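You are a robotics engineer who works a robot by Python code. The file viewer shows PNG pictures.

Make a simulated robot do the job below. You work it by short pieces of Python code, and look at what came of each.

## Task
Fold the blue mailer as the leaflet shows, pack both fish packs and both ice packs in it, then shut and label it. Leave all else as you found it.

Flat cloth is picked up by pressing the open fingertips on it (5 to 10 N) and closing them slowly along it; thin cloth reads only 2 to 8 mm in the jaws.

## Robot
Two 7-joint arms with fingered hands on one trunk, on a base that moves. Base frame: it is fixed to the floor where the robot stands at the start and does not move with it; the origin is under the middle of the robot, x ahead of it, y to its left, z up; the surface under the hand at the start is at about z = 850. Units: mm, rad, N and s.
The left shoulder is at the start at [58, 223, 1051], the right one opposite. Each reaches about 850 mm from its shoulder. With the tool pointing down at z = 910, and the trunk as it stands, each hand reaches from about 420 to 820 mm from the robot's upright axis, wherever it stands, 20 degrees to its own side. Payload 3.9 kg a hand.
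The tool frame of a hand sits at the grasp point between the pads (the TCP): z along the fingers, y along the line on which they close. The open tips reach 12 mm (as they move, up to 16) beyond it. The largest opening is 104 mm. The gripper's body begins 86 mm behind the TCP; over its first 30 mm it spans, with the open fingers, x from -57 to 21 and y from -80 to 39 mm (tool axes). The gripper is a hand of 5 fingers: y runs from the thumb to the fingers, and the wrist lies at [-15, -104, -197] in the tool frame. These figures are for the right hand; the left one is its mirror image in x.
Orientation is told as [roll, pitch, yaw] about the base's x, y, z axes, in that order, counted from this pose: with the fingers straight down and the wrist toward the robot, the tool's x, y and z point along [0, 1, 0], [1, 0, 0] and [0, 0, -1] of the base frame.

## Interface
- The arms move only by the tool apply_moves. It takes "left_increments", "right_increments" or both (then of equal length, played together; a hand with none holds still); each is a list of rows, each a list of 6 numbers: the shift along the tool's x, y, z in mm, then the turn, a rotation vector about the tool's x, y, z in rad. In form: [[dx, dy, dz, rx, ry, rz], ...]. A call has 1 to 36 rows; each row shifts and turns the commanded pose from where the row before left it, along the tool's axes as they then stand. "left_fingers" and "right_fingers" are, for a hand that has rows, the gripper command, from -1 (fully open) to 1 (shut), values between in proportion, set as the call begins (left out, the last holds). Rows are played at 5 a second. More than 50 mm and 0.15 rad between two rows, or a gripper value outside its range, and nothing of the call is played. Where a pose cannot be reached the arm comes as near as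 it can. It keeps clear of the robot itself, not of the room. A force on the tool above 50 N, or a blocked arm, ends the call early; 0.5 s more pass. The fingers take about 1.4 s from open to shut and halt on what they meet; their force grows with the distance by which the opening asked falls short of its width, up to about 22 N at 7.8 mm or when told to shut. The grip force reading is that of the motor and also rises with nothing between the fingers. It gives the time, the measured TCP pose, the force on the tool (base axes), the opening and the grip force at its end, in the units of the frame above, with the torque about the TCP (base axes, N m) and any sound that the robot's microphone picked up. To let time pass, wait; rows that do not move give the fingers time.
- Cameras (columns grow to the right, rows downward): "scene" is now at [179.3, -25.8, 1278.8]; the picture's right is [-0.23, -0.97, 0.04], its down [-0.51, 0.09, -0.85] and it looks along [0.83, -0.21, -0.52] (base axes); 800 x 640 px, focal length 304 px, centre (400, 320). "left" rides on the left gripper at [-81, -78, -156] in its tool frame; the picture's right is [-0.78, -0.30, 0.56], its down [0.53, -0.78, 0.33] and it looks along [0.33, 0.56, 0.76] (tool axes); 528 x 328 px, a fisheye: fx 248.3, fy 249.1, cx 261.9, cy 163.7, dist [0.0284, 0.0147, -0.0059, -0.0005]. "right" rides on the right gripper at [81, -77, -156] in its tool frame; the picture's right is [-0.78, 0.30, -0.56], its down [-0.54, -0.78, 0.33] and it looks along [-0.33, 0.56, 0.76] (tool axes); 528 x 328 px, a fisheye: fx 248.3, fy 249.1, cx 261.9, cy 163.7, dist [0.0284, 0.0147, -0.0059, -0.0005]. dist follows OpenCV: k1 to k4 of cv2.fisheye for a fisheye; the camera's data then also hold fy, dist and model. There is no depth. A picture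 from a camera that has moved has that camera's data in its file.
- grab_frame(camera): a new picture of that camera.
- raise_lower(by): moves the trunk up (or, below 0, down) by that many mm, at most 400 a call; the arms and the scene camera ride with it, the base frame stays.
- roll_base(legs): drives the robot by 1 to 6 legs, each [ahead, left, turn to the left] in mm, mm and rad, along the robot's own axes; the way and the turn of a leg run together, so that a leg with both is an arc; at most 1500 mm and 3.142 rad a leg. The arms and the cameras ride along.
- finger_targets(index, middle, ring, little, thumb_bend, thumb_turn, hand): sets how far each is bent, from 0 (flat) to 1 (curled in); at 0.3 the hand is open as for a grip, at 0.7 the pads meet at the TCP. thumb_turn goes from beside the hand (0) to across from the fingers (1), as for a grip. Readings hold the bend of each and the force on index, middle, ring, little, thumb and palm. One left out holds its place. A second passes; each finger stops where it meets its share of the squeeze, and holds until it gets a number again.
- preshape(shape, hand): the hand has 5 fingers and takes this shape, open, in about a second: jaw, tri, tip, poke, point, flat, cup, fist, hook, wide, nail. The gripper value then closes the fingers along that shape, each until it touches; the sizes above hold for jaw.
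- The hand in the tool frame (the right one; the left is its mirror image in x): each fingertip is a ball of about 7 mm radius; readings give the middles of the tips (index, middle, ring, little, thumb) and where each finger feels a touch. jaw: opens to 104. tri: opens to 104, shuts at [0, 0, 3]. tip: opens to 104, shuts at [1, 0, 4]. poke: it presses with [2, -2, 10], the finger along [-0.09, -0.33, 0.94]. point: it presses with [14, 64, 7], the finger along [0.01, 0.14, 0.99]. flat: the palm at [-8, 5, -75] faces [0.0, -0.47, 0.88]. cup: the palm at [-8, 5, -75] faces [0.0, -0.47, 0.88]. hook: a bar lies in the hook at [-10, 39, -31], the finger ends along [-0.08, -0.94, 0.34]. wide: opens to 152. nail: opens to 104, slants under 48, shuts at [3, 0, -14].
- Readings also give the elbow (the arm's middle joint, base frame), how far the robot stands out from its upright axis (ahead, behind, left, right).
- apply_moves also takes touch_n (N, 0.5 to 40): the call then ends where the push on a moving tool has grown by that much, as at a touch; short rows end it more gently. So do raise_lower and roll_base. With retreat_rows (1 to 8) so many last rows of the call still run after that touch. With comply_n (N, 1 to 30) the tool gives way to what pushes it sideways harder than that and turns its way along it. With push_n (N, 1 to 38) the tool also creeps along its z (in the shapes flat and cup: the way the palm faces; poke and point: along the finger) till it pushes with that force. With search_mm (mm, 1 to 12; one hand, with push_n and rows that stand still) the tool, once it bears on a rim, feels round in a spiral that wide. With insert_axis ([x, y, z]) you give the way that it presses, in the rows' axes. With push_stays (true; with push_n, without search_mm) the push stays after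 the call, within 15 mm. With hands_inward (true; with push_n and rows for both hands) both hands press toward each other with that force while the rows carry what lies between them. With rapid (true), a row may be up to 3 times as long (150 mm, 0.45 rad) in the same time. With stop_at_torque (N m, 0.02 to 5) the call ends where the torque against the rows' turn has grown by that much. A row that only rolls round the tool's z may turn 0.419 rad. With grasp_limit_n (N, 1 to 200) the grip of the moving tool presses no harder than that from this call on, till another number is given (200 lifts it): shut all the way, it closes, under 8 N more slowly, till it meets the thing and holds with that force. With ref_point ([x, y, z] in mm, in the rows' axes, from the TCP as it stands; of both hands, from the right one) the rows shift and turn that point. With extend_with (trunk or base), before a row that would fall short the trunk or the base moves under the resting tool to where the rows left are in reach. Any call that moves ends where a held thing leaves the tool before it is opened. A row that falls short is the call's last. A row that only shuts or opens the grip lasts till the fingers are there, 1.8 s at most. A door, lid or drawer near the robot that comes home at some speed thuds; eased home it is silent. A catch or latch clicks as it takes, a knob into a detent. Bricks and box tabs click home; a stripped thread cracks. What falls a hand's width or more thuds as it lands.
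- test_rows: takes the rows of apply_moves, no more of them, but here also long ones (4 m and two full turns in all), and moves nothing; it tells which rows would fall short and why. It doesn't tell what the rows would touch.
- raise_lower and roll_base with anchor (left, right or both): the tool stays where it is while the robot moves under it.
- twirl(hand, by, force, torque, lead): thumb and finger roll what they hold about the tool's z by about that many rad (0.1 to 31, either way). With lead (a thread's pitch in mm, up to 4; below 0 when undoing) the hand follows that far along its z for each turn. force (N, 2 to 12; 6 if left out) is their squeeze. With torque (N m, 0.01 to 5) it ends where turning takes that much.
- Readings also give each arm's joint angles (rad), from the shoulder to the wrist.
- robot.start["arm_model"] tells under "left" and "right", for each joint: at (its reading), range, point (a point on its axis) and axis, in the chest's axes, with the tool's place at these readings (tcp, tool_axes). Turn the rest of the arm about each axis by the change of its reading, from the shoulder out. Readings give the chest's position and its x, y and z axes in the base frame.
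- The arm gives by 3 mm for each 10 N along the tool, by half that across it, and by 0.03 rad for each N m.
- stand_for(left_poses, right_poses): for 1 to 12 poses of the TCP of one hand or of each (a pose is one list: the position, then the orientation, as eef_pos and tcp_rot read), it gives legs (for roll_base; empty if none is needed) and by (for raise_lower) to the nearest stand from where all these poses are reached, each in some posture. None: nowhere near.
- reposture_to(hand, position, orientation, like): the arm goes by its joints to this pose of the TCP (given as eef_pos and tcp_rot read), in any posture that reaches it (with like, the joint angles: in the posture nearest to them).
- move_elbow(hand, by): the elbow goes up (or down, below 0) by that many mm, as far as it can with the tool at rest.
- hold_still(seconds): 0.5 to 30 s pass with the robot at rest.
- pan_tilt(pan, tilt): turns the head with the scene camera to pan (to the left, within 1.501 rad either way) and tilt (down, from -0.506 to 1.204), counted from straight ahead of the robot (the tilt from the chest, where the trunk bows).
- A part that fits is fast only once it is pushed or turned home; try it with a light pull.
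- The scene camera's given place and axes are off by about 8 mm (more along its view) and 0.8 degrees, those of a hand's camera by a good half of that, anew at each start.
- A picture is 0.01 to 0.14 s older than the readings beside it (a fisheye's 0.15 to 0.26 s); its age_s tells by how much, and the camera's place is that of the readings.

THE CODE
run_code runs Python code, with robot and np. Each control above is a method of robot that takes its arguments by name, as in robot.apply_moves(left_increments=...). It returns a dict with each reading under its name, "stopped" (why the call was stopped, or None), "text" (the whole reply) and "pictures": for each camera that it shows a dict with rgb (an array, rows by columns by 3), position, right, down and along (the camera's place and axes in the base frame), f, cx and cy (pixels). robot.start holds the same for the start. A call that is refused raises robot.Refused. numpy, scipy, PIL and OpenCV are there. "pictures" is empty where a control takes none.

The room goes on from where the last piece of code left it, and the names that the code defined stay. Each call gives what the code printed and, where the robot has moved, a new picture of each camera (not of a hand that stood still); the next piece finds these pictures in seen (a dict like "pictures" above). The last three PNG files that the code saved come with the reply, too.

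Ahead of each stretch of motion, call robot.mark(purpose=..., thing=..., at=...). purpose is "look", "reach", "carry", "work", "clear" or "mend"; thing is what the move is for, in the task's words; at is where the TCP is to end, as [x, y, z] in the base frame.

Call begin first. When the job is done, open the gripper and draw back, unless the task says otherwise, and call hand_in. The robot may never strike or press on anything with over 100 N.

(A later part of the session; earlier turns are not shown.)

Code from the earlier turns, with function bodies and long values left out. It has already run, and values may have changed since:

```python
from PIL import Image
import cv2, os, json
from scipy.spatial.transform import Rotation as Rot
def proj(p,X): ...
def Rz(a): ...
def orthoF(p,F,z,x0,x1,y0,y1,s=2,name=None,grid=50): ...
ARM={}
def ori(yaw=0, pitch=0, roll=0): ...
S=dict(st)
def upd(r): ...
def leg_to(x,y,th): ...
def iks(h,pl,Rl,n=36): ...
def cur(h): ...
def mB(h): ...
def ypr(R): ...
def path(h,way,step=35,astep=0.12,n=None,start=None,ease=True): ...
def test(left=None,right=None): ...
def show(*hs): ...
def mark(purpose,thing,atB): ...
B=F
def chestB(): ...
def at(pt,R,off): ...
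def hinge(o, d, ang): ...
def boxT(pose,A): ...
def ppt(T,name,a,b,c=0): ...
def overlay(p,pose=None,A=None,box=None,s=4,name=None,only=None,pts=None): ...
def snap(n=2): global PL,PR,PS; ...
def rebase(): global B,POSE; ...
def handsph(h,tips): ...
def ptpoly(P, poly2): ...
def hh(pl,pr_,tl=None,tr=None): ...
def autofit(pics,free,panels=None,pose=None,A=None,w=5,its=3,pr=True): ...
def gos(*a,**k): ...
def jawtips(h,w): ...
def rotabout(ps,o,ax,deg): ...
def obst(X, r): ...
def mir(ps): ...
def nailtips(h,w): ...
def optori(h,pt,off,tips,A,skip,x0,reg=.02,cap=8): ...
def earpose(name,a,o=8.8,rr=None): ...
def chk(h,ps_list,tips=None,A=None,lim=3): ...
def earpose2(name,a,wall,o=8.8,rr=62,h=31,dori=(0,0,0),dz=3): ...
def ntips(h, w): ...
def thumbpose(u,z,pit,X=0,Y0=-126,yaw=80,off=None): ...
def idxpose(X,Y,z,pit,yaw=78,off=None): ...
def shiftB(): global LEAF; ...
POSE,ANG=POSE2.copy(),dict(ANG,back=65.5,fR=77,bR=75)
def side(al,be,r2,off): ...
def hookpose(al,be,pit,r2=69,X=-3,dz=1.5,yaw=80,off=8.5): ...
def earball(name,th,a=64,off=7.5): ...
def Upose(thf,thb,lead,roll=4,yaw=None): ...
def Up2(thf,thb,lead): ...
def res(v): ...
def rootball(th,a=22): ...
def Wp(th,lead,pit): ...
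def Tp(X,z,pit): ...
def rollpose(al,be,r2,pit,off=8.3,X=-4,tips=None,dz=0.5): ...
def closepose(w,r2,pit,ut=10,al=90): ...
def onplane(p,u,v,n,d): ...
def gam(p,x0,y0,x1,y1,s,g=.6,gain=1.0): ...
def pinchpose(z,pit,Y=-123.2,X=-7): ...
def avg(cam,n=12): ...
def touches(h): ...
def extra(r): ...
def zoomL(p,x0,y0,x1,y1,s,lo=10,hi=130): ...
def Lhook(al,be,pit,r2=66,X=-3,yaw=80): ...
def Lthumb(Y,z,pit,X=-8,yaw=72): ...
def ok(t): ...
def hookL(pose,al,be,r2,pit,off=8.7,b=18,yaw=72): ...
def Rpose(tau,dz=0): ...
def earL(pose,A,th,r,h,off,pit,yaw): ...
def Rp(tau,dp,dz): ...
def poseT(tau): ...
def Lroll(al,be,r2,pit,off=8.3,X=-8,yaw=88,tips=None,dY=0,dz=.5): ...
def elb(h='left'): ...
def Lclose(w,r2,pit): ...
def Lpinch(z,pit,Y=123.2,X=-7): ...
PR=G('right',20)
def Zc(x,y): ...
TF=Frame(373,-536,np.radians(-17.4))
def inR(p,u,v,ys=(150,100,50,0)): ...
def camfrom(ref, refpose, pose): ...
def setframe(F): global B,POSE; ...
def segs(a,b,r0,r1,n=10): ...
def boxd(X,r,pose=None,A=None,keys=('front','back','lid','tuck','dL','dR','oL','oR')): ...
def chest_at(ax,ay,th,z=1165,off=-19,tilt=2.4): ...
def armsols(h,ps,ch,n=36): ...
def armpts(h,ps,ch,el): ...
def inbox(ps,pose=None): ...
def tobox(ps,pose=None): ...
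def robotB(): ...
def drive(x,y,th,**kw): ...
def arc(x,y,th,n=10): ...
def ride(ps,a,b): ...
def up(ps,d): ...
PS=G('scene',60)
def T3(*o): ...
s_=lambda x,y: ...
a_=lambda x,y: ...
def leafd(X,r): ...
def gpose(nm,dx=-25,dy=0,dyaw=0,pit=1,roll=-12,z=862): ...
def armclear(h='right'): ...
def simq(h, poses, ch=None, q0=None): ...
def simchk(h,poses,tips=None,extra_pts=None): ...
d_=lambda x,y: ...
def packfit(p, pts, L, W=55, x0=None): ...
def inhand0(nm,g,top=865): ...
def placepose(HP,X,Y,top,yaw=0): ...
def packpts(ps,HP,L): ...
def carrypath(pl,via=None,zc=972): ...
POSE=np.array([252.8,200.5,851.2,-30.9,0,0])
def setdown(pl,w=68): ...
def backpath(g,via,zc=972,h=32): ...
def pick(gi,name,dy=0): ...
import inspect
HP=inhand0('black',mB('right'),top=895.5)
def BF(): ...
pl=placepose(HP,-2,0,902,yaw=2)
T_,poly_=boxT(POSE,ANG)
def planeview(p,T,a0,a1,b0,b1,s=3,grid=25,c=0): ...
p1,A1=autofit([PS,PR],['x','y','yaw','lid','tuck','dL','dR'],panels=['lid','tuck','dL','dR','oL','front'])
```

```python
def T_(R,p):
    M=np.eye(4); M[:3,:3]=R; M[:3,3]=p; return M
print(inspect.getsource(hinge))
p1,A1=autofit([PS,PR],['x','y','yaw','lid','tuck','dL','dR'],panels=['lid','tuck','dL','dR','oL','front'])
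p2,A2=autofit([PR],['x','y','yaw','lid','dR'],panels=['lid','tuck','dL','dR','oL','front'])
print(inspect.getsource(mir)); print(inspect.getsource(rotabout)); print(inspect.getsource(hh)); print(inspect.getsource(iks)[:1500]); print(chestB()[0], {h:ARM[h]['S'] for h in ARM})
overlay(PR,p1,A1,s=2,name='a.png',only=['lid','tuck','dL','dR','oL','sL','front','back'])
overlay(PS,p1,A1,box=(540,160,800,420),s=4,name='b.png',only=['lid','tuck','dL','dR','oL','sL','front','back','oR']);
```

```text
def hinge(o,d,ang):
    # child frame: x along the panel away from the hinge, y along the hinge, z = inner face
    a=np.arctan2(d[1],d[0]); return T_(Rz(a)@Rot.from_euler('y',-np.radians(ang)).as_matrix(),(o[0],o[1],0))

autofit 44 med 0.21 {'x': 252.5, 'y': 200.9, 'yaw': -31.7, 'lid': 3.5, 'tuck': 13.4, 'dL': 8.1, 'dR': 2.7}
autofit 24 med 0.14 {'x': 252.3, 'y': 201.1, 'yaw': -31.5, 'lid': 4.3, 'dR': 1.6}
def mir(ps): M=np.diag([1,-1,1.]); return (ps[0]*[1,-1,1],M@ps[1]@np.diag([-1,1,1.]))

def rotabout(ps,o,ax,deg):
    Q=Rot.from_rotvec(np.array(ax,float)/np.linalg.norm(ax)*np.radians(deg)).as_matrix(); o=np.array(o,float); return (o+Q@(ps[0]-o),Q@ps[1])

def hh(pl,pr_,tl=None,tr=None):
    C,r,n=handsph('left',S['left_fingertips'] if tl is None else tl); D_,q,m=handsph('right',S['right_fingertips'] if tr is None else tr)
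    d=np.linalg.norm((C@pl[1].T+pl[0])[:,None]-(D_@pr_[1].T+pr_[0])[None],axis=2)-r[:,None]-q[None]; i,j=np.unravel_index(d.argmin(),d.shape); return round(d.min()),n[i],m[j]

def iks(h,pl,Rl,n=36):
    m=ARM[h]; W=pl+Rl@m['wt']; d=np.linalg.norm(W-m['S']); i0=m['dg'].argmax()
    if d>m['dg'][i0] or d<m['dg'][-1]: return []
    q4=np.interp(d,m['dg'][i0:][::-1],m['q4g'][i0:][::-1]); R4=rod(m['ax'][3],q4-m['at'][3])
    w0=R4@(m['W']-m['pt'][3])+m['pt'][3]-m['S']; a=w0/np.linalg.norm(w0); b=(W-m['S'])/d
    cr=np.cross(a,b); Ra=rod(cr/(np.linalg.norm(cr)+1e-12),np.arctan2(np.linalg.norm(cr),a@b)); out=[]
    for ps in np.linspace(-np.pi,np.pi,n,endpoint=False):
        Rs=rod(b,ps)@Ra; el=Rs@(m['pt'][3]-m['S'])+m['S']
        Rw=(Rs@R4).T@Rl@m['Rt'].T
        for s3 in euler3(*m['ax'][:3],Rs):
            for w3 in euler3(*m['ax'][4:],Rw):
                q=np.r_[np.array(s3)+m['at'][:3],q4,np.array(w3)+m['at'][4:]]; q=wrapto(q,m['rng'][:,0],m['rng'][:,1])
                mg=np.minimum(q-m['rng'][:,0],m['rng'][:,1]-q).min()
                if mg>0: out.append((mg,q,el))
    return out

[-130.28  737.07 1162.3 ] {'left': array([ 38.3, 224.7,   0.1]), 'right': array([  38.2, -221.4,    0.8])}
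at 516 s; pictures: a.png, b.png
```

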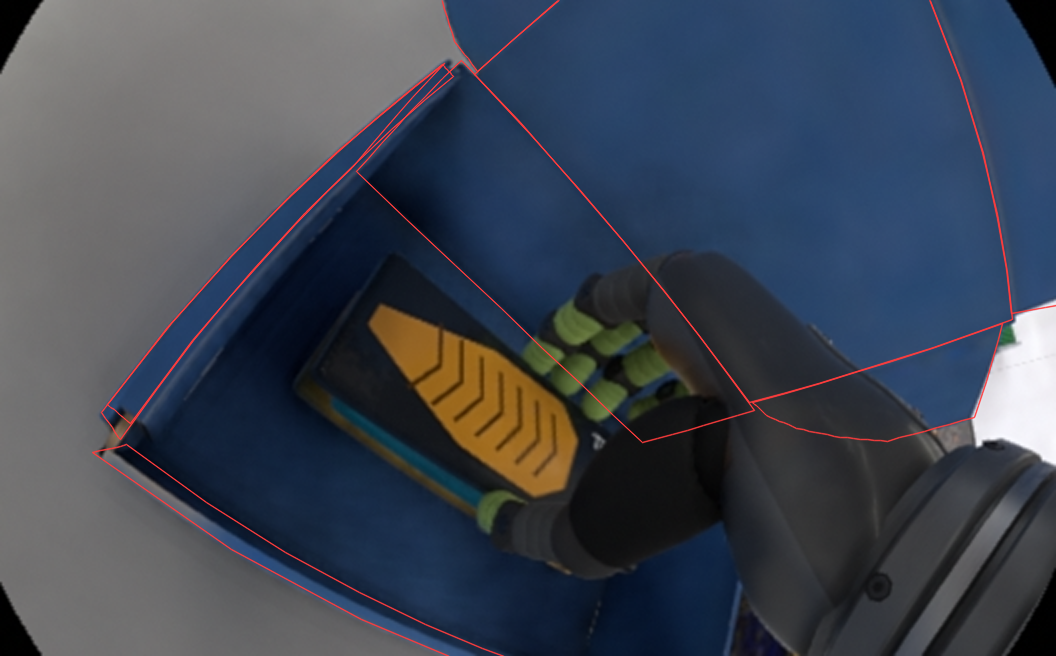

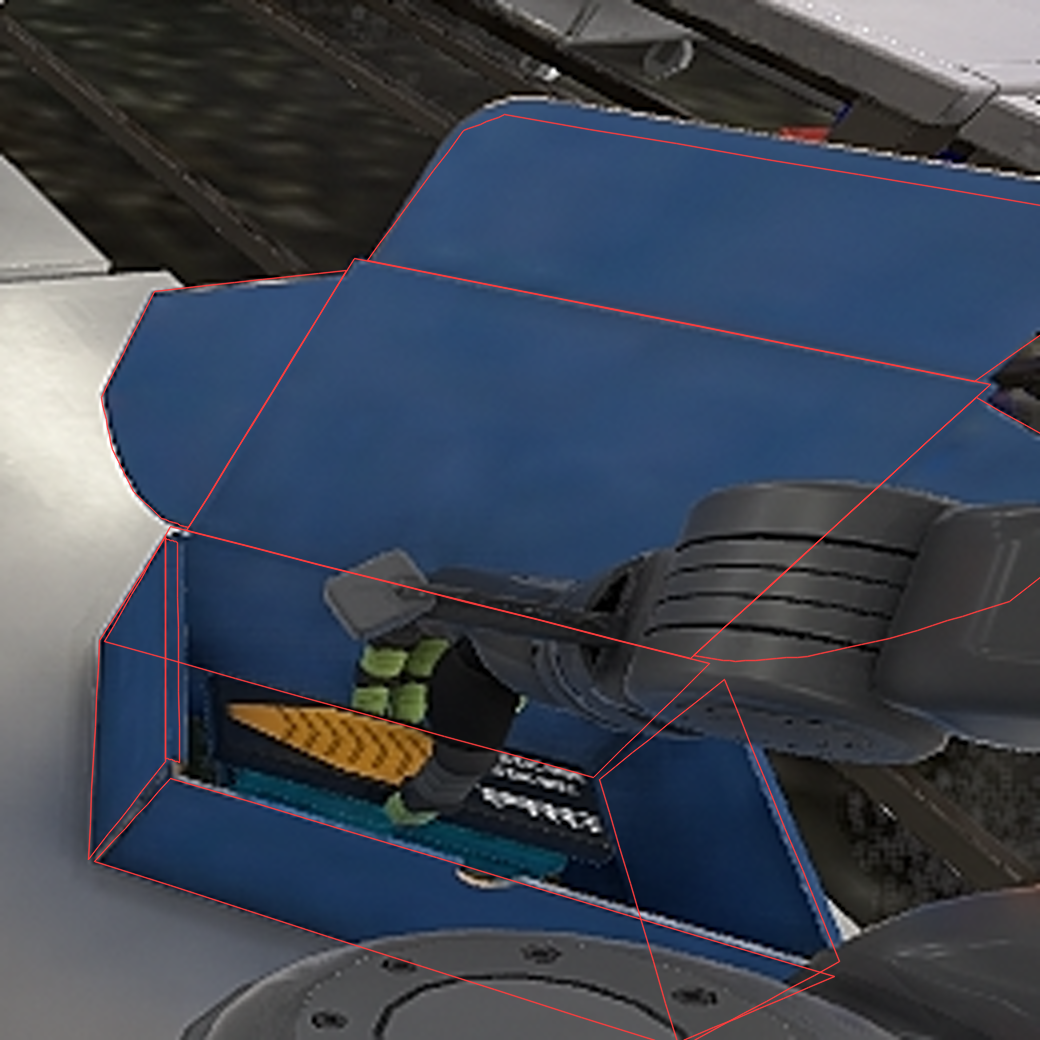

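```python
POSE[:4]=[252.4,201.0,851.2,-31.6]; ANG.update(lid=4.0,tuck=-3,dL=3,dR=2)
P0=np.array([0,0,851.2,0,0,0.])
def AA(th=None,**k):
    A=dict(ANG); A.update(k)
    if th is not None: A['lid']=180-th-A['back']
    return A
def TT(A): return boxT(P0,A)[0]
def flap_pose(h,th,phi,s=112,w=48,R=None,wj=104,gap=8.2,**k):
    T=TT(AA(th,dR=phi,**k)); p=ppt(T,'dR',w,s,-gap); R=ori(0,0,45) if R is None else R
    ps=at(p,R,jawtips('right',wj)[0]); return ps if h=='right' else mir(ps)
def tuck_pinch(th,phi,Y=-40,w=45,lag=0,roll=0,**k):
    T=TT(AA(th,tuck=phi,**k)); p=ppt(T,'tuck',w,Y,0); d=T['tuck'][:3,0]; pit=np.degrees(np.arctan2(-d[0],d[2]))-lag
    return at(p,ori(0,pit,roll),(0,0,3))
def corner(th,phi,Y=0,w=48,wj=76,hov=0,roll=0,**k):
    T=TT(AA(th,tuck=phi,**k)); tp=jawtips('right',wj); pt=ppt(T,'tuck',w,Y,-8.2)
    f=lambda pit:(-(at(pt,ori(0,pit,roll),tp[4])[0]+tp[:3]@ori(0,pit,roll).T-T['lid'][:3,3])@T['lid'][:3,2]).min()-8.2-hov
    from scipy.optimize import brentq
    pit=brentq(f,-th-5,85-th); return at(pt,ori(0,pit,roll),tp[4])
KP={'right':[tuck_pinch(93,-3),tuck_pinch(93,50),tuck_pinch(100,100,lag=12),flap_pose('right',93,0),flap_pose('right',93,95),flap_pose('right',38,95),corner(38,45,hov=3),corner(36,100),corner(20,100),corner(0,90)],
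    'left':[flap_pose('left',93,0),flap_pose('left',93,95),flap_pose('left',38,95)]}
for h in KP:
    for ps in KP[h]: print(h,ps[0].round(0),ypr(ps[1]).round(0),'wrist',(ps[0]+ps[1]@ARM[h]['wt']).round(0))
for d,y,z in [(430,0,1165),(480,0,1165),(530,0,1165),(480,0,1250),(480,0,1100),(480,50,1165),(530,0,1250)]:
    ch=chest_at(-d,y,0,z); out=[]
    for h in KP:
        for ps in KP[h]:
            so=armsols(h,ps,ch,36); out.append(int(max([s[0] for s in so],default=-.01)*100))
    print(d,y,z,out,'TF',inbox((np.array([-d,y,0.]),np.eye(3)))[0][:2].round())
```

```text
right [ 104.  -40. 1136.] [ 0. -6.  0.] wrist [  20.  -55. 1343.]
right [  63.  -40. 1121.] [ 0. 47.  0.] wrist [-152.  -55. 1179.]
right [  70.  -40. 1087.] [ 0. 78.  0.] wrist [-145.  -55. 1026.]
right [  45. -169. 1042.] [ 0. -0. 45.] wrist [ -59. -319. 1171.]
right [ -11. -125. 1045.] [ 0. -0. 45.] wrist [-116. -275. 1174.]
right [ -87. -125.  961.] [ 0. -0. 45.] wrist [-191. -275. 1090.]
right [ -36.    0. 1024.] [  0. -11.   0.] wrist [ -99.  -15. 1238.]
right [-18.   0. 990.] [0. 4. 0.] wrist [-136.  -15. 1180.]
right [-30.   0. 958.] [ 0. 20.  0.] wrist [-195.  -15. 1108.]
right [-40.   0. 915.] [ 0. 39.  0.] wrist [-245.  -15. 1002.]
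left [  45.  169. 1042.] [  0.  -0. -45.] wrist [ -59.  319. 1171.]
left [ -11.  125. 1045.] [  0.  -0. -45.] wrist [-116.  275. 1174.]
left [-87. 125. 961.] [  0.  -0. -45.] wrist [-191.  275. 1090.]
430 0 1165 [64, 26, 39, 47, 23, 1, 53, 39, 24, 26, 47, 23, 1] TF [-114.  426.]
480 0 1165 [64, 42, 54, 67, 41, 17, 65, 55, 38, 37, 66, 41, 17] TF [-156.  453.]
530 0 1165 [54, 59, 72, 88, 61, 35, 66, 66, 53, 50, 88, 60, 34] TF [-199.  479.]
480 0 1250 [69, 44, 70, 70, 44, 29, 65, 57, 45, 56, 69, 44, 29] TF [-156.  453.]
480 0 1100 [58, 45, 47, 69, 44, 14, 65, 58, 36, 28, 69, 44, 14] TF [-156.  453.]
480 50 1165 [66, 34, 47, 73, 45, 22, 61, 46, 28, 27, 63, 39, 15] TF [-130.  495.]
530 0 1250 [60, 62, 77, 91, 63, 46, 67, 66, 56, 66, 91, 63, 45] TF [-199.  479.]
at 516 s; pictures: none, as the robot has not moved
```

```python
def boxd0(X,r,A=None,keys=('front','back','lid','tuck','dL','dR','oL','oR')): return boxd(X,r,P0,A,keys) if False else np.min([ptpoly((X-T[k][:3,3])@T[k][:3,:3],poly[k])-r-1 for T,poly in [boxT(P0,ANG if A is None else A)] for k in keys],0)
ST=inbox((np.array([-515,0,0.]),np.eye(3)))[0]; print(ST)
a0=robotB(); AR=arc(ST[0],ST[1],-31.6,12)
C_,rc,nm=handsph('left',S['left_fingertips']); el=B.l(np.array(S['left_elbow'])); A_,r_=armpts('left',mB('left'),chestB(),el)
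X0=np.vstack([C_@mB('left')[1].T+mB('left')[0],A_]); r0=np.r_[rc,r_]
for b in AR:
    Q=Rz(np.radians(b[2]-a0[2])); X=(X0-[a0[0],a0[1],0])@Q.T+[b[0],b[1],0]
    print(np.round(b),'leaf',int(leafd(X,r0).min()),'disp',int(obst(X,r0)[1].min()),'box',int(boxd(X,r0).min()),'low',int((X[:,2]-r0).min()))
print('left elbow',el.round(), 'q',np.round(S['left_joint angles'],2))
c=cur('right'); cb=tobox(c)
ANC=inbox((np.array([5,-40,1150.]),ori(0,8,0)))
wR=[c,c,up(c,2)]+path('right',[inbox((cb[0]+[-3,0,60],cb[1])),ANC],step=45,start=up(c,2))
print(len(wR)); t=test(right=wR)
C_,rc,nm=handsph('right',jawtips('right',68)); print([int(boxd(C_@p_[1].T+p_[0],rc).min()) for p_ in wR])
```

```text
[-186.24  470.85    0.  ]
[-109.  747.   25.] leaf 180 disp 189 box 718 low 1010
[-104.  720.   20.] leaf 148 disp 162 box 684 low 1010
[-102.  693.   15.] leaf 121 disp 136 box 632 low 1010
[-102.  666.    9.] leaf 97 disp 112 box 579 low 1010
[-104.  639.    4.] leaf 78 disp 96 box 524 low 1010
[-109.  612.   -1.] leaf 62 disp 85 box 469 low 1010
[-117.  586.   -6.] leaf 52 disp 90 box 413 low 1010
[-126.  561.  -11.] leaf 46 disp 106 box 358 low 1010
[-138.  536.  -16.] leaf 46 disp 123 box 303 low 1010
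[-152.  513.  -21.] leaf 40 disp 147 box 251 low 1010
[-168.  491.  -26.] leaf 37 disp 154 box 201 low 1010
[-186.  471.  -32.] leaf 55 disp 151 box 157 low 1010
left elbow [-257. 1278. 1142.] q [ 1.23  1.4  -1.03  2.    2.4  -1.32 -1.15]
10
every row is in reach
right fingertips at the last pose, as now bent (base frame): [[673.0, -471.0, 1150.0], [660.0, -482.0, 1150.0], [644.0, -489.0, 1153.0], [633.0, -498.0, 1165.0], [627.0, -426.0, 1142.0]]
[18, 18, 18, 20, 35, 35, 36, 38, 41, 42]
at 516 s; pictures: scene
```

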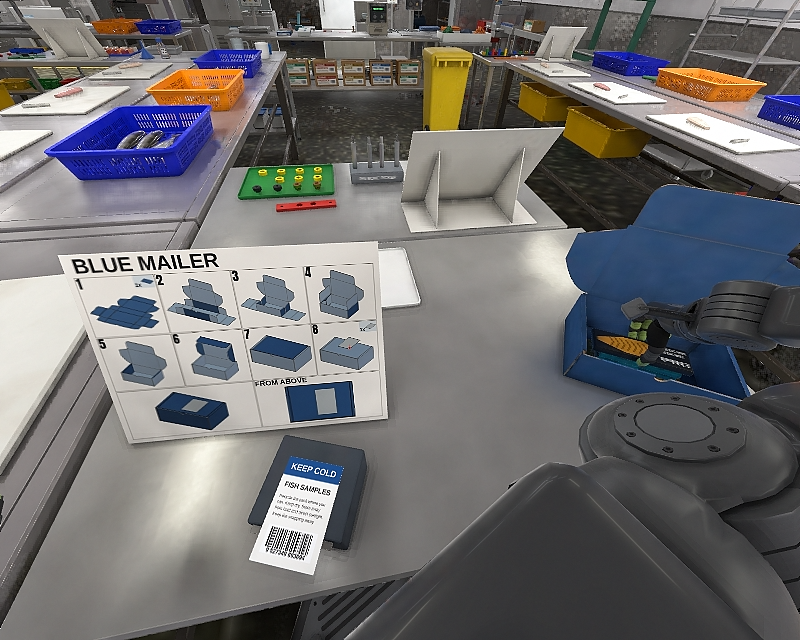

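```python
def inrob(ps,a=None):
    a=robotB() if a is None else a; Q=Rz(np.radians(a[2])); return (Q@ps[0]+[a[0],a[1],0],Q@ps[1])
cl=cur('left')
for tg in [(np.array([330,250,1100.]),ori(0,0,-45)),(np.array([340,220,1120.]),ori(-10,0,-40)),(np.array([360,200,1130.]),ori(-10,0,-40))]:
    LT=inrob(tg); wl=path('left',[LT],n=14); o=simq('left',wl)
    print(tg[0],'margins',[int(x[0]*100) if x else None for x in o],'elbow',o[-1][2].round())
    t=test(left=wl)
    C_,rc,nm=handsph('left',jawtips('left',104)); A_,r_=armpts('left',LT,chestB(),o[-1][2])
    X0=np.vstack([C_@LT[1].T+LT[0],A_]); r0=np.r_[rc,r_]; out=[]
    for b in AR:
        Q=Rz(np.radians(b[2]-a0[2])); X=(X0-[a0[0],a0[1],0])@Q.T+[b[0],b[1],0]
        out.append((int(leafd(X,r0).min()),int(obst(X,r0)[1].min())))
    print(out)
```

```text
[ 330.  250. 1100.] margins [48, 48, 48, 42, 44, 31, 26, 20, 14, 9, 4, 17, 16, 6] elbow [-357. 1184. 1329.]
every row is in reach
left fingertips at the last pose, as now bent (base frame): [[815.0, 496.0, 1101.0], [813.0, 508.0, 1089.0], [812.0, 523.0, 1080.0], [812.0, 541.0, 1078.0], [762.0, 494.0, 1098.0]]
[(190, 235), (154, 207), (122, 187), (93, 172), (70, 162), (50, 159), (35, 159), (26, 161), (20, 168), (36, 186), (76, 203), (122, 218)]
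[ 340.  220. 1120.] margins [48, 48, 49, 48, 46, 44, 41, 39, 36, 33, 31, 28, 26, 25] elbow [-329. 1236. 1263.]
every row is in reach
left fingertips at the last pose, as now bent (base frame): [[828.0, 463.0, 1121.0], [828.0, 476.0, 1110.0], [830.0, 491.0, 1102.0], [833.0, 510.0, 1102.0], [775.0, 471.0, 1117.0]]
[(176, 239), (142, 216), (113, 200), (87, 187), (66, 180), (49, 179), (38, 180), (29, 184), (33, 186), (67, 192), (112, 199), (151, 207)]
[ 360.  200. 1130.] margins [48, 48, 49, 49, 47, 45, 43, 40, 38, 36, 33, 31, 29, 29] elbow [-263. 1277. 1147.]
every row is in reach
left fingertips at the last pose, as now bent (base frame): [[850.0, 445.0, 1131.0], [851.0, 458.0, 1120.0], [852.0, 474.0, 1112.0], [855.0, 492.0, 1112.0], [797.0, 453.0, 1127.0]]
[(158, 242), (125, 223), (96, 207), (72, 195), (52, 189), (37, 189), (27, 182), (20, 170), (40, 163), (83, 160), (128, 158), (129, 156)]
at 516 s; pictures: scene
```

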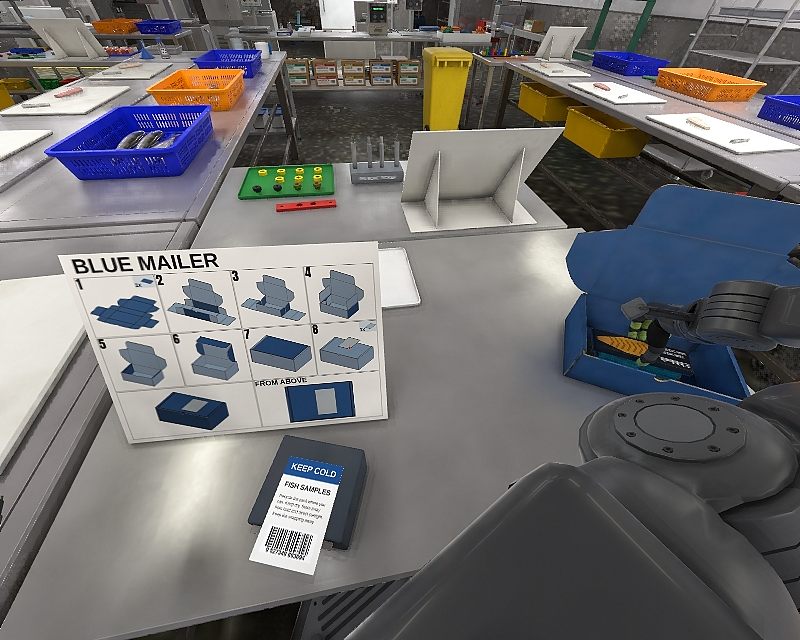

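```python
mark('clear','black fish pack',ANC[0])
r=gos(right=wR,right_fingers=1-68/52); armclear()
snap(2)
orthoF(PR,BF(),902,-100,100,-140,140,3,'o.png',grid=25)
```

```text
t 520.1 stopped: None
right pos [ 236.1  164.4 1148.8] ypr [-31.5   7.8   0.3] err [ 0.4  0.1 -1.2] 0.4 F [0.3 0.6 0.1] w 70.2 ff [0.1, 0.0, 0.0, 0.0, 0.0, 0.0] q [ 1.78  2.41 -0.98  1.94  1.36 -1.55  0.4 ]
elbow [-112.  243. 1138.] arm leaf 315 box 240 | hand leaf 449 box 43
at 520 s; pictures: scene, right, o.png
```

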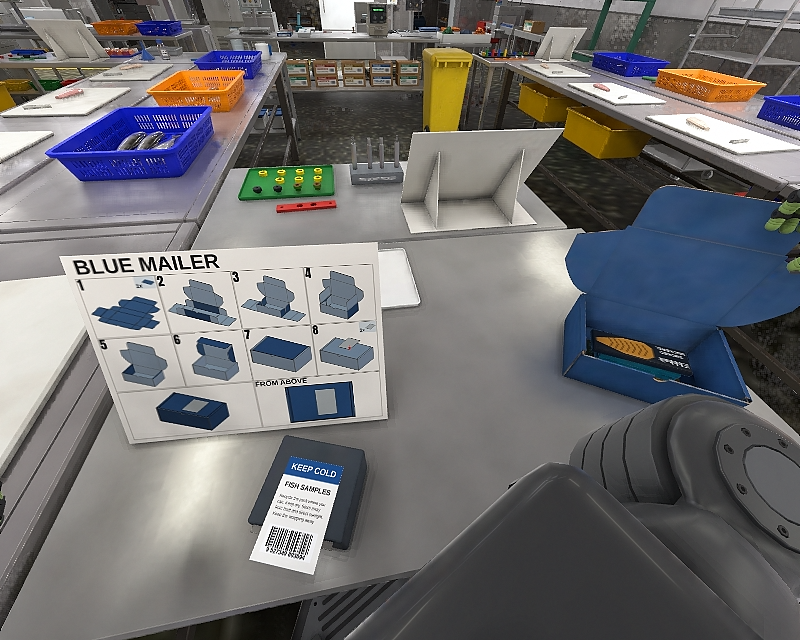

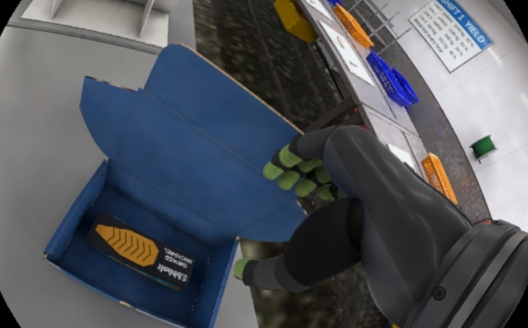

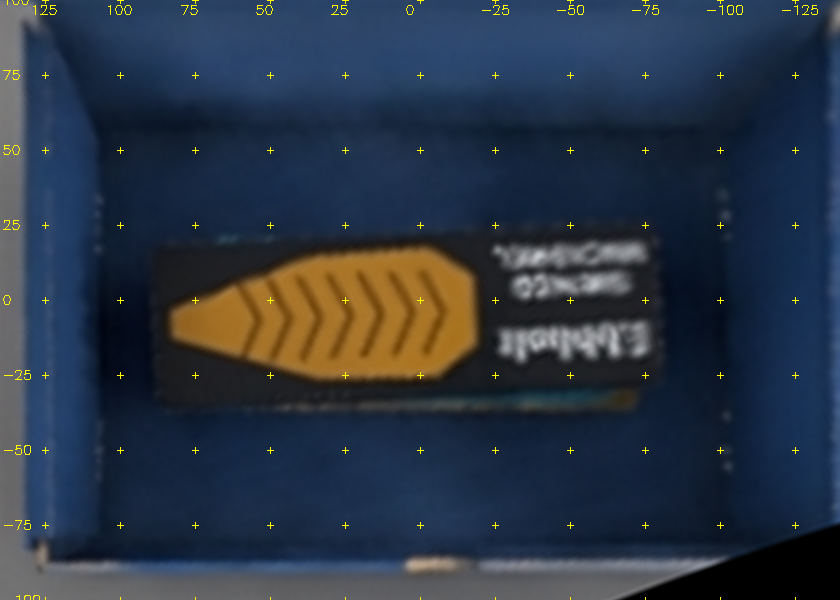

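```python
def leg2(a,b):
    d=Rz(-np.radians(a[2]))[:2,:2]@(np.array(b[:2])-a[:2]); t=np.radians(b[2]-a[2])+1e-9
    Vm=np.array([[np.sin(t),-(1-np.cos(t))],[1-np.cos(t),np.sin(t)]])/t; v=np.linalg.solve(Vm,d); return [float(v[0]),float(v[1]),float(t)]
def arc2(a,leg,n=7):
    out=[]
    for u in np.linspace(1e-6,1,n):
        t=leg[2]*u+1e-9; Vm=np.array([[np.sin(t),-(1-np.cos(t))],[1-np.cos(t),np.sin(t)]])/t; d=Rz(np.radians(a[2]))[:2,:2]@Vm@np.array([leg[0]*u,leg[1]*u]); out.append(np.array([a[0]+d[0],a[1]+d[1],a[2]+np.degrees(t)]))
    return out
a0=robotB(); M1=np.array([-165,600,-2.]); E1=np.array([ST[0],ST[1],-31.6])
legs=[leg2(a0,M1),leg2(M1,E1)]; print(np.round(legs,3))
w=B.w(np.array([E1[0],E1[1],0.])); print(np.round(leg_to(w[0],w[1],B.yaw+np.radians(E1[2])),3),np.round(leg2(a0,E1),3))
C_,rc,nm=handsph('left',S['left_fingertips']); el=B.l(np.array(S['left_elbow'])); A_,r_=armpts('left',mB('left'),chestB(),el)
X0=np.vstack([C_@mB('left')[1].T+mB('left')[0],A_]); r0=np.r_[rc,r_]
q=np.array(S['right_joint angles'])
for b in arc2(a0,legs[0])+arc2(M1,legs[1])[1:]:
    Q=Rz(np.radians(b[2]-a0[2])); X=(X0-[a0[0],a0[1],0])@Q.T+[b[0],b[1],0]
    o=simq('right',[ANC],chest_at(*b,1163),q)[0]; q=o[1]
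    print(np.round(b),'leaf',int(leafd(X,r0).min()),'disp',int(obst(X,r0)[1].min()),'right margin',round(o[0],2),max(round(s[0],2) for s in armsols('right',ANC,chest_at(*b,1163))),o[2].round())
```

```text
[[ -85.02 -134.16   -0.47]
 [  17.18 -131.23   -0.52]]
[ -63.42 -291.85   -0.98] [ -63.42 -291.85   -0.98]
[-109.  747.   25.] leaf 180 disp 189 right margin 0.17 0.53 [-108.  246. 1129.]
[-113.  721.   20.] leaf 160 disp 160 right margin 0.26 0.49 [-123.  209. 1145.]
[-120.  695.   16.] leaf 143 disp 135 right margin 0.4 0.43 [-121.  169. 1149.]
[-128.  670.   11.] leaf 129 disp 112 right margin 0.36 0.39 [-114.  132. 1154.]
[-139.  646.    7.] leaf 118 disp 97 right margin 0.31 0.38 [-104.  100. 1160.]
[-151.  622.    2.] leaf 111 disp 87 right margin 0.34 0.4 [-106.   75. 1184.]
[-165.  600.   -2.] leaf 107 disp 80 right margin 0.09 0.44 [ -55.   66. 1134.]
[-164.  578.   -7.] leaf 90 disp 80 right margin 0.05 0.46 [ -45.   55. 1134.]
[-165.  556.  -12.] leaf 78 disp 89 right margin 0.02 0.49 [ -37.   47. 1135.]
[-167.  534.  -17.] leaf 65 disp 107 right margin 0.0 0.53 [ -32.   44. 1134.]
[-172.  512.  -22.] leaf 51 disp 138 right margin 0.05 0.59 [ -42.   35. 1150.]
[-178.  491.  -27.] leaf 43 disp 156 right margin 0.06 0.62 [ -44.   38. 1149.]
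[-186.  471.  -32.] leaf 55 disp 154 right margin 0.07 0.67 [ -50.   44. 1149.]
at 520 s; pictures: none, as the robot has not moved
```

```python
ST=inbox((np.array([-520,-15,0.]),np.eye(3)))[0]; E1=np.array([ST[0],ST[1],-31.6]); lg=leg2(a0,E1); out=[]
for b in arc2(a0,lg,14):
    Q=Rz(np.radians(b[2]-a0[2])); X=(X0-[a0[0],a0[1],0])@Q.T+[b[0],b[1],0]; out.append(int(leafd(X,r0).min()))
print(E1,out); assert min(out)>40
mark('reach','lid of the mailer',ANC[0])
r=drive(*E1,anchor='right'); show(); armclear('right'); armclear('left')
r=upd(robot.pan_tilt(pan=0.0,tilt=0.7))
snap(2)
```

```text
[-198.36  460.7   -31.6 ] [180, 154, 130, 109, 91, 77, 65, 57, 52, 55, 48, 44, 47, 66]
leg [ -75.38 -303.17   -0.98]
t 528.8 stopped: None
robot [-209.7  457.7  -32. ]
left pos [ 199.4  494.  1028.4] ypr [-129.5   15.2    0.1] err [ 0.9  1.2 -0.7] 0.0 F [ 1.1 -0.4 -0.1] w 38.3 ff [0.0, 0.0, 0.0, 0.0, 0.0, 0.0] q [ 1.23  1.4  -1.03  2.    2.4  -1.32 -1.14]
right pos [ 232.2  156.7 1147.9] ypr [-32.4   8.    0.1] err [ 3.2 -0.9 -1.3] 0.0 F [ 0.1 -0.2 -0.2] w 70.2 ff [0.1, 0.1, 0.0, 0.0, 0.1, 0.0] q [ 1.71  0.29 -1.13  1.67  0.92 -1.79  1.16]
elbow [ -80.   18. 1195.] arm leaf 541 box 233 | hand leaf 454 box 42
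elbow [ 165.  862. 1142.] arm leaf 69 box 296 | hand leaf 84 box 144
at 530 s; pictures: scene, right, left
```

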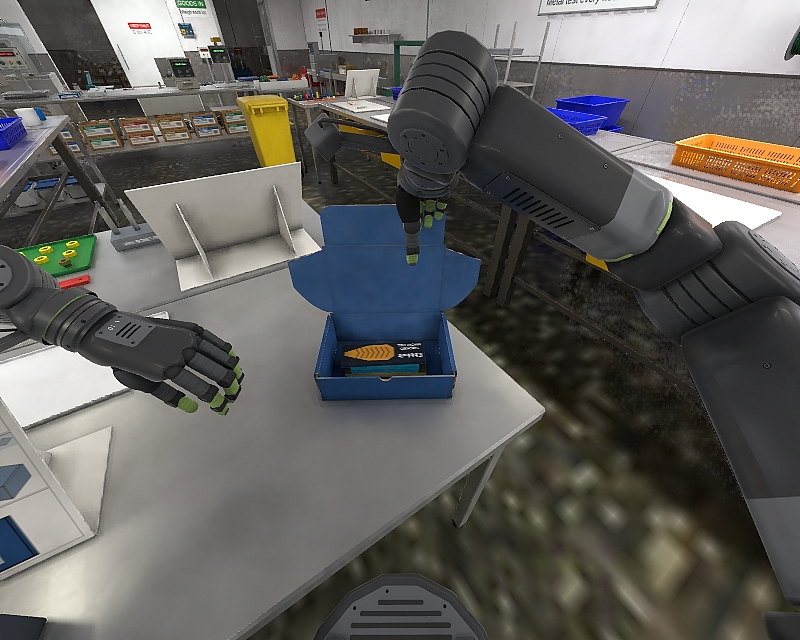

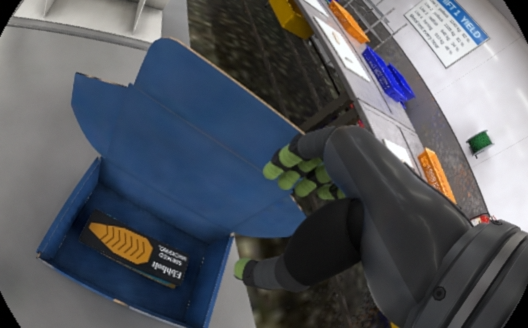

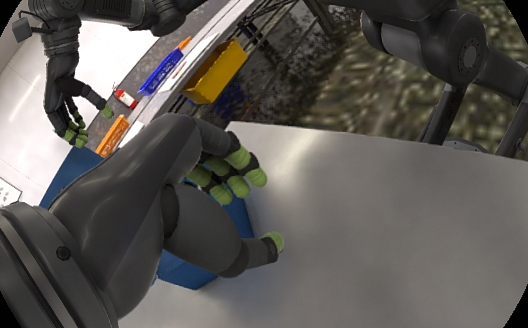

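```python
def leafd(X,r):
    d=obst(X,r)[0]; Y=TF.l(B.w(X))
    g=ptpoly(np.c_[Y[:,0],Y[:,2],Y[:,1]-785],[(220,852),(407,852),(335,1050)])-r-3
    return np.minimum(d,g)
overlay(PS,box=(270,190,500,420),s=4,name='b.png',only=['lid','tuck','dL','dR','oL','sL','front','back','oR','sR'])
overlay(PR,box=(20,20,330,328),s=3,name='a.png',only=['lid','tuck','dL','dR','oL','sL','front','back','oR','sR']);
```

```text
at 530 s; pictures: b.png, a.png
```

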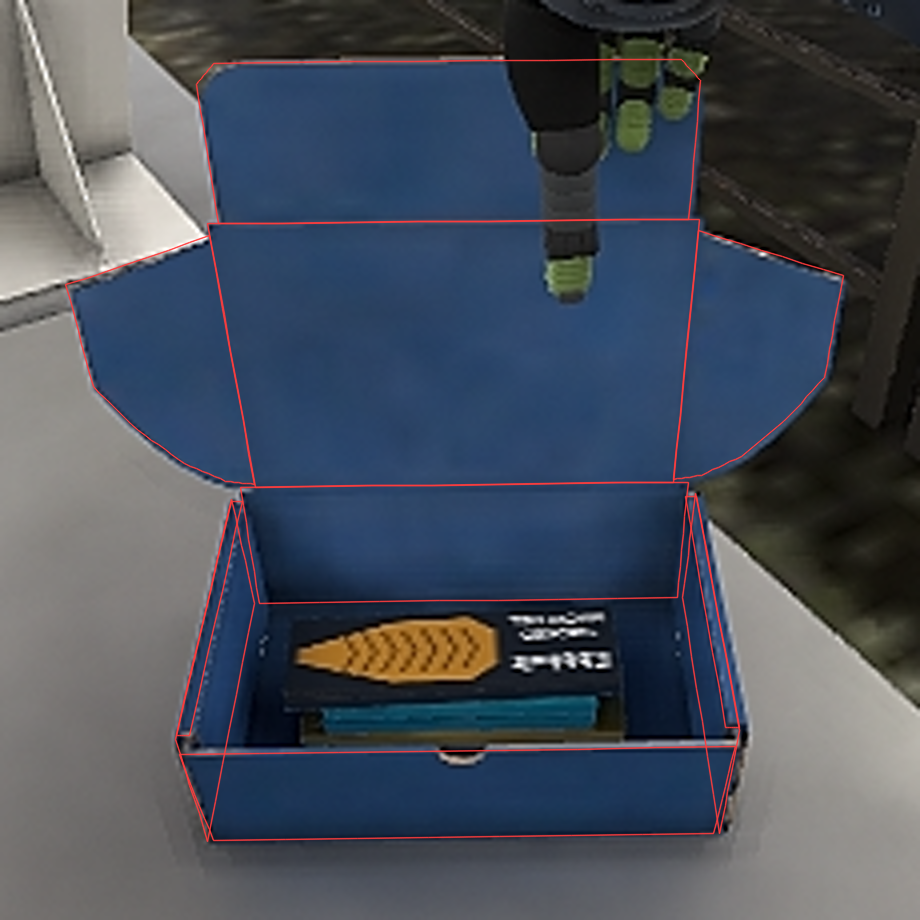

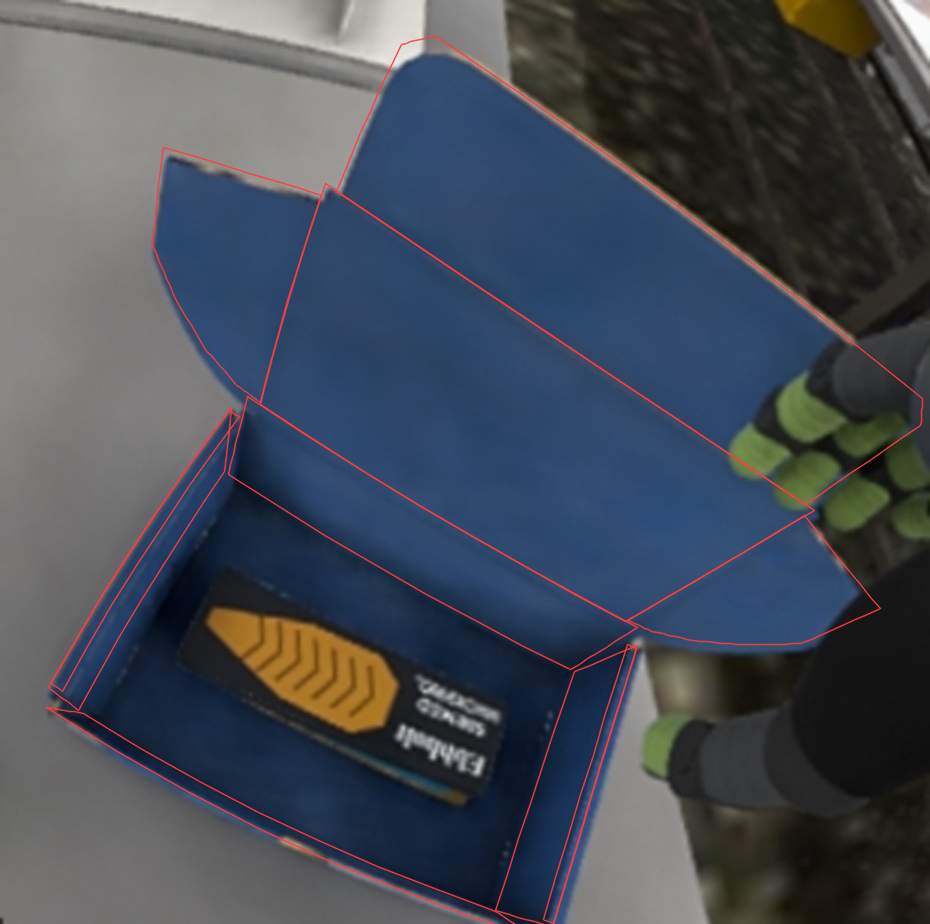

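```python
p1,A1=autofit([PS,PR],['x','y','yaw','lid','tuck','oR','oL'],panels=['lid','tuck','dL','dR','oL','oR','front'])
p2,A2=autofit([PR],['x','y','yaw','lid','oR'],panels=['lid','tuck','dL','dR','oL','oR','front'])
p3,A3=autofit([PS],['x','y','yaw','oR'],panels=['lid','tuck','dL','dR','oL','oR','front'])
overlay(PS,p1,A1,box=(270,190,500,420),s=4,name='b.png',only=['lid','tuck','dL','dR','oL','sL','front','back','oR','sR'])
overlay(PR,p1,A1,box=(20,20,330,328),s=3,name='a.png',only=['lid','tuck','dL','dR','oL','sL','front','back','oR','sR']);
```

```text
autofit 113 med 0.41 {'x': 248.4, 'y': 200.0, 'yaw': -31.3, 'lid': 4.3, 'tuck': -4.1, 'oR': 88.9, 'oL': 88.5}
autofit 60 med 0.47 {'x': 246.3, 'y': 202.6, 'yaw': -32.0, 'lid': 3.3, 'oR': 87.9}
autofit 59 med 0.43 {'x': 250.0, 'y': 201.6, 'yaw': -31.6, 'oR': 87.7}
at 530 s; pictures: b.png, a.png
```

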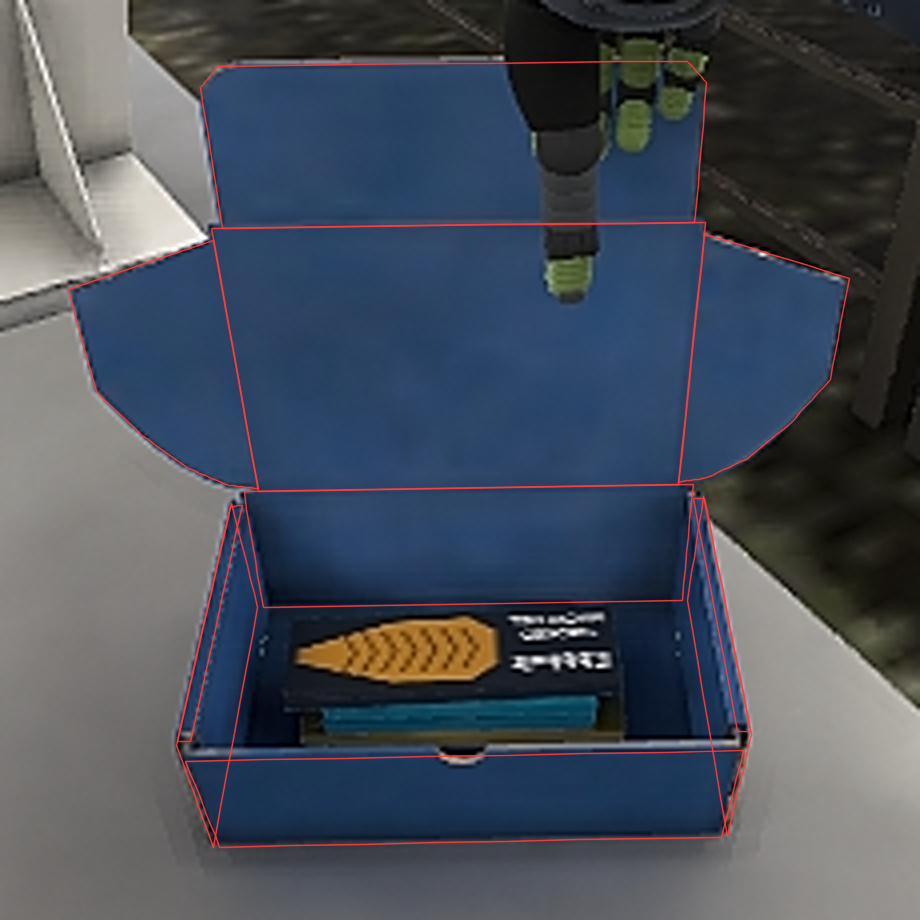

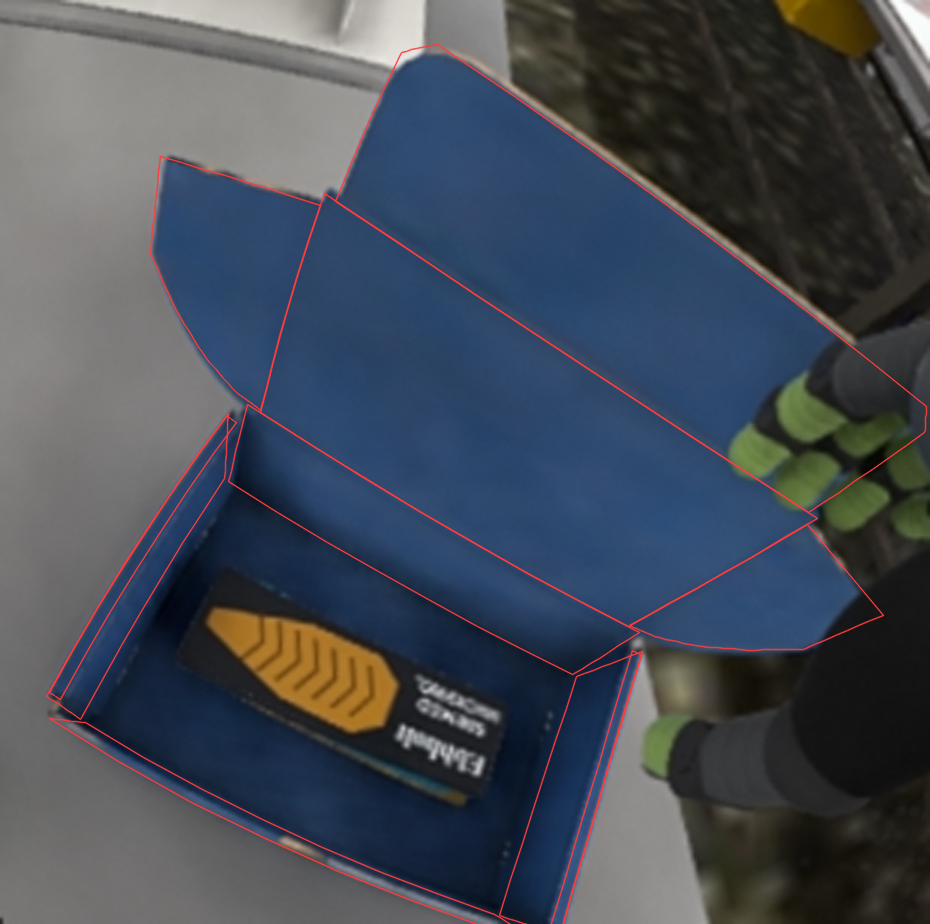

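```python
POSE[:4]=[249.5,201.0,851.2,-31.6]; ANG.update(lid=4.0,tuck=-3,dL=2,dR=1,oR=88.5,oL=89)
rebase(); show(); print(ARM['right']['rng'].round(2).T)
def along(ps,d): return (ps[0]+ps[1][:,2]*d,ps[1])
def hclr(h,ps,A,w=104,skip=(),keys=('front','back','lid','tuck','dL','dR','oL','oR')):
    C_,rc,nm=handsph(h,jawtips(h,w)); m=np.array([n_ not in skip for n_ in nm]); d=boxd0((C_@ps[1].T+ps[0])[m],rc[m],A,keys); return int(round(d.min())),np.array(nm)[m][d.argmin()]
TH0=180-ANG['back']-ANG['lid']
tp0=tuck_pinch(TH0,-3,Y=-45,w=47,lag=-12); print(tp0[0],ypr(tp0[1]))
c=cur('right')
wR=path('right',[(np.array([35,-44,1178.]),ori(0,7,0)),(np.array([85,-45,1182.]),ori(0,6,0)),(tp0[0]+[-3,0,32],tp0[1]),tp0],n=14)
fl0=flap_pose('left',TH0,0,gap=22)
wL=path('left',[(np.array([-90,250,1075.]),ori(-45,8,-25)),along(fl0,-62),fl0],n=14)
t=test(left=wL,right=wR)
print([hclr('right',p_,ANG,50)[0] for p_ in wR]); print([hclr('left',p_,ANG)[0] for p_ in wL])
simchk('left',wL,jawtips('left',104)); simchk('right',wR)
print([hh(a,b,jawtips('left',104),jawtips('right',50))[0] for a,b in zip(wL,wR)])
print([round(np.degrees(Rot.from_matrix(a[1].T@b[1]).magnitude()),1) for a,b in zip([cur('left')]+wL,wL)])
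```

```text
B [ 671.19 -418.81    0.  ] -49.0
left pos [-196.1  223.1 1028.4] ypr [-97.9  15.2   0.1] err [ 0.2  1.3 -0.7] 0.0 F [ 0.6  0.  -0.6] w 38.3 ff [0.0, 0.1, 0.0, 0.1, 0.1, 0.0] q [ 1.23  1.4  -1.03  2.    2.4  -1.32 -1.14]
right pos [   8.7  -47.2 1147.6] ypr [-0.9  7.8  0.2] err [ 3.4  0.6 -1.6] 0.2 F [ 0.   0.5 -0.8] w 70.2 ff [0.0, 0.1, 0.0, 0.0, 0.1, 0.0] q [ 1.71  0.29 -1.13  1.67  0.92 -1.79  1.16]
[[-1.15 -0.4  -2.57  0.03 -2.86 -2.01 -3.  ]
 [ 2.97  2.57  2.57  2.51  2.86  2.01  3.  ]]
[ 104.26  -45.   1137.98] [0.  5.7 0. ]
every row is in reach
left fingertips at the last pose, as now bent (base frame): [[850.0, -377.0, 1042.0], [859.0, -369.0, 1030.0], [871.0, -360.0, 1021.0], [886.0, -349.0, 1019.0], [819.0, -334.0, 1038.0]]
right fingertips at the last pose, as now bent (base frame): [[737.0, -555.0, 1138.0], [724.0, -566.0, 1138.0], [712.0, -577.0, 1142.0], [700.0, -587.0, 1155.0], [678.0, -496.0, 1131.0]]
[45, 39, 35, 33, 27, 19, 13, 11, 14, 16, 18, 20, 19, 20]
[136, 132, 132, 136, 141, 126, 109, 84, 61, 39, 26, 31, 15, 15]
  sim min: arm-leaf 38 arm-box 175 hand-leaf 79 hand-box 14 margin 49 low 1070 at [13 13  2 12  0  0] of 14 end elbow [-305.  472. 1144.]
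  sim min: arm-leaf 543 arm-box 159 hand-leaf 457 hand-box 11 margin 25 low 1101 at [ 0 13  0  6  0  0] of 14 end elbow [-179. -285. 1198.]
[218, 225, 229, 231, 233, 235, 238, 240, 225, 209, 191, 174, 150, 139]
[np.float64(4.4), np.float64(8.8), np.float64(8.8), np.float64(8.8), np.float64(8.8), np.float64(8.8), np.float64(8.7), np.float64(8.8), np.float64(8.8), np.float64(8.8), np.float64(8.8), np.float64(8.8), np.float64(1.0), np.float64(0.0)]
at 530 s; pictures: scene
```

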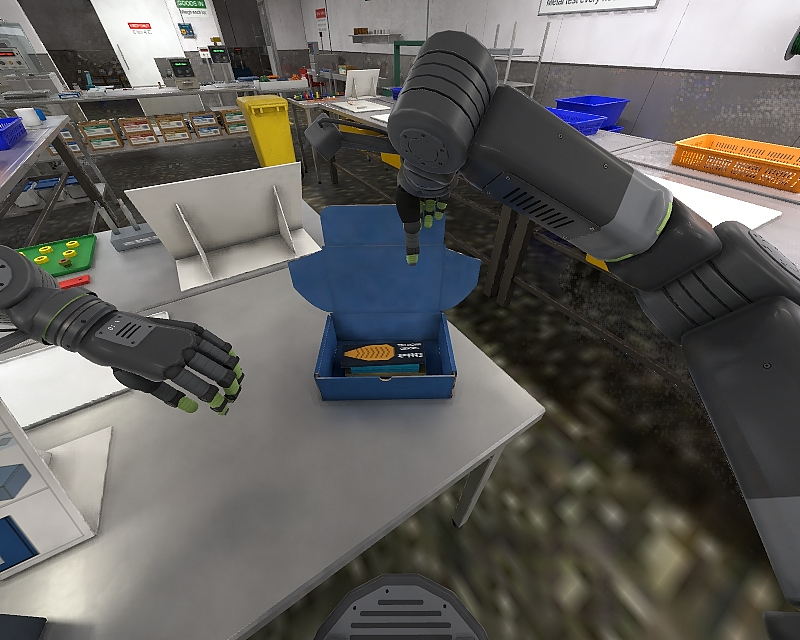

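```python
for roll in (45,38):
  RF=ori(0,0,roll)
  for th,ph,gap in [(TH0,0,22),(TH0,45,8.2),(TH0,95,8.2),(65,95,8.2),(38,95,8.2)]:
    ps=flap_pose('left',th,ph,R=RF,gap=gap,tuck=45); so=armsols('left',ps,chestB(),48); ds=[]
    for mg,q,el in so:
        A_,r_=armpts('left',ps,chestB(),el); ds.append(leafd(A_,r_).min())
    C_,rc,nm=handsph('left',jawtips('left',104)); X=C_@ps[1].T+ps[0]; A=AA(th,dL=ph,dR=ph,tuck=45); d=boxd0(X,rc,A); nm=np.array(nm)
    print(roll,round(th),ph,'worst arm-leaf',int(min(ds)),{k:int(d[nm==k].min()) for k in ('index3','index2','index1','middle3','ring3','little3','thumb3','thenar','palm')},'wall',int(boxd0(X,rc,A,('oL',)).min()))
```

```text
45 93 0 worst arm-leaf 9 {'index3': 13, 'index2': 14, 'index1': 15, 'middle3': 14, 'ring3': 15, 'little3': 25, 'thumb3': 84, 'thenar': 63, 'palm': 35} wall 103
45 93 45 worst arm-leaf 11 {'index3': 0, 'index2': 10, 'index1': 19, 'middle3': 8, 'ring3': 19, 'little3': 36, 'thumb3': 83, 'thenar': 67, 'palm': 44} wall 96
45 93 95 worst arm-leaf 10 {'index3': 0, 'index2': 10, 'index1': 24, 'middle3': 10, 'ring3': 25, 'little3': 49, 'thumb3': 86, 'thenar': 78, 'palm': 60} wall 85
45 65 95 worst arm-leaf 25 {'index3': 0, 'index2': 10, 'index1': 23, 'middle3': 11, 'ring3': 26, 'little3': 50, 'thumb3': 74, 'thenar': 71, 'palm': 52} wall 52
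45 38 95 worst arm-leaf 50 {'index3': 0, 'index2': 9, 'index1': 22, 'middle3': 9, 'ring3': 10, 'little3': 34, 'thumb3': 55, 'thenar': 46, 'palm': 49} wall 9
38 93 0 worst arm-leaf 9 {'index3': 13, 'index2': 15, 'index1': 17, 'middle3': 14, 'ring3': 16, 'little3': 26, 'thumb3': 84, 'thenar': 63, 'palm': 36} wall 104
38 93 45 worst arm-leaf 8 {'index3': 0, 'index2': 8, 'index1': 18, 'middle3': 9, 'ring3': 21, 'little3': 37, 'thumb3': 83, 'thenar': 67, 'palm': 43} wall 100
38 93 95 worst arm-leaf 8 {'index3': 0, 'index2': 8, 'index1': 21, 'middle3': 12, 'ring3': 28, 'little3': 51, 'thumb3': 86, 'thenar': 77, 'palm': 57} wall 89
38 65 95 worst arm-leaf 17 {'index3': 0, 'index2': 8, 'index1': 19, 'middle3': 12, 'ring3': 28, 'little3': 52, 'thumb3': 75, 'thenar': 63, 'palm': 44} wall 56
38 38 95 worst arm-leaf 40 {'index3': 0, 'index2': 7, 'index1': 18, 'middle3': 10, 'ring3': 14, 'little3': 38, 'thumb3': 55, 'thenar': 40, 'palm': 41} wall 10
at 530 s; pictures: none, as the robot has not moved
```

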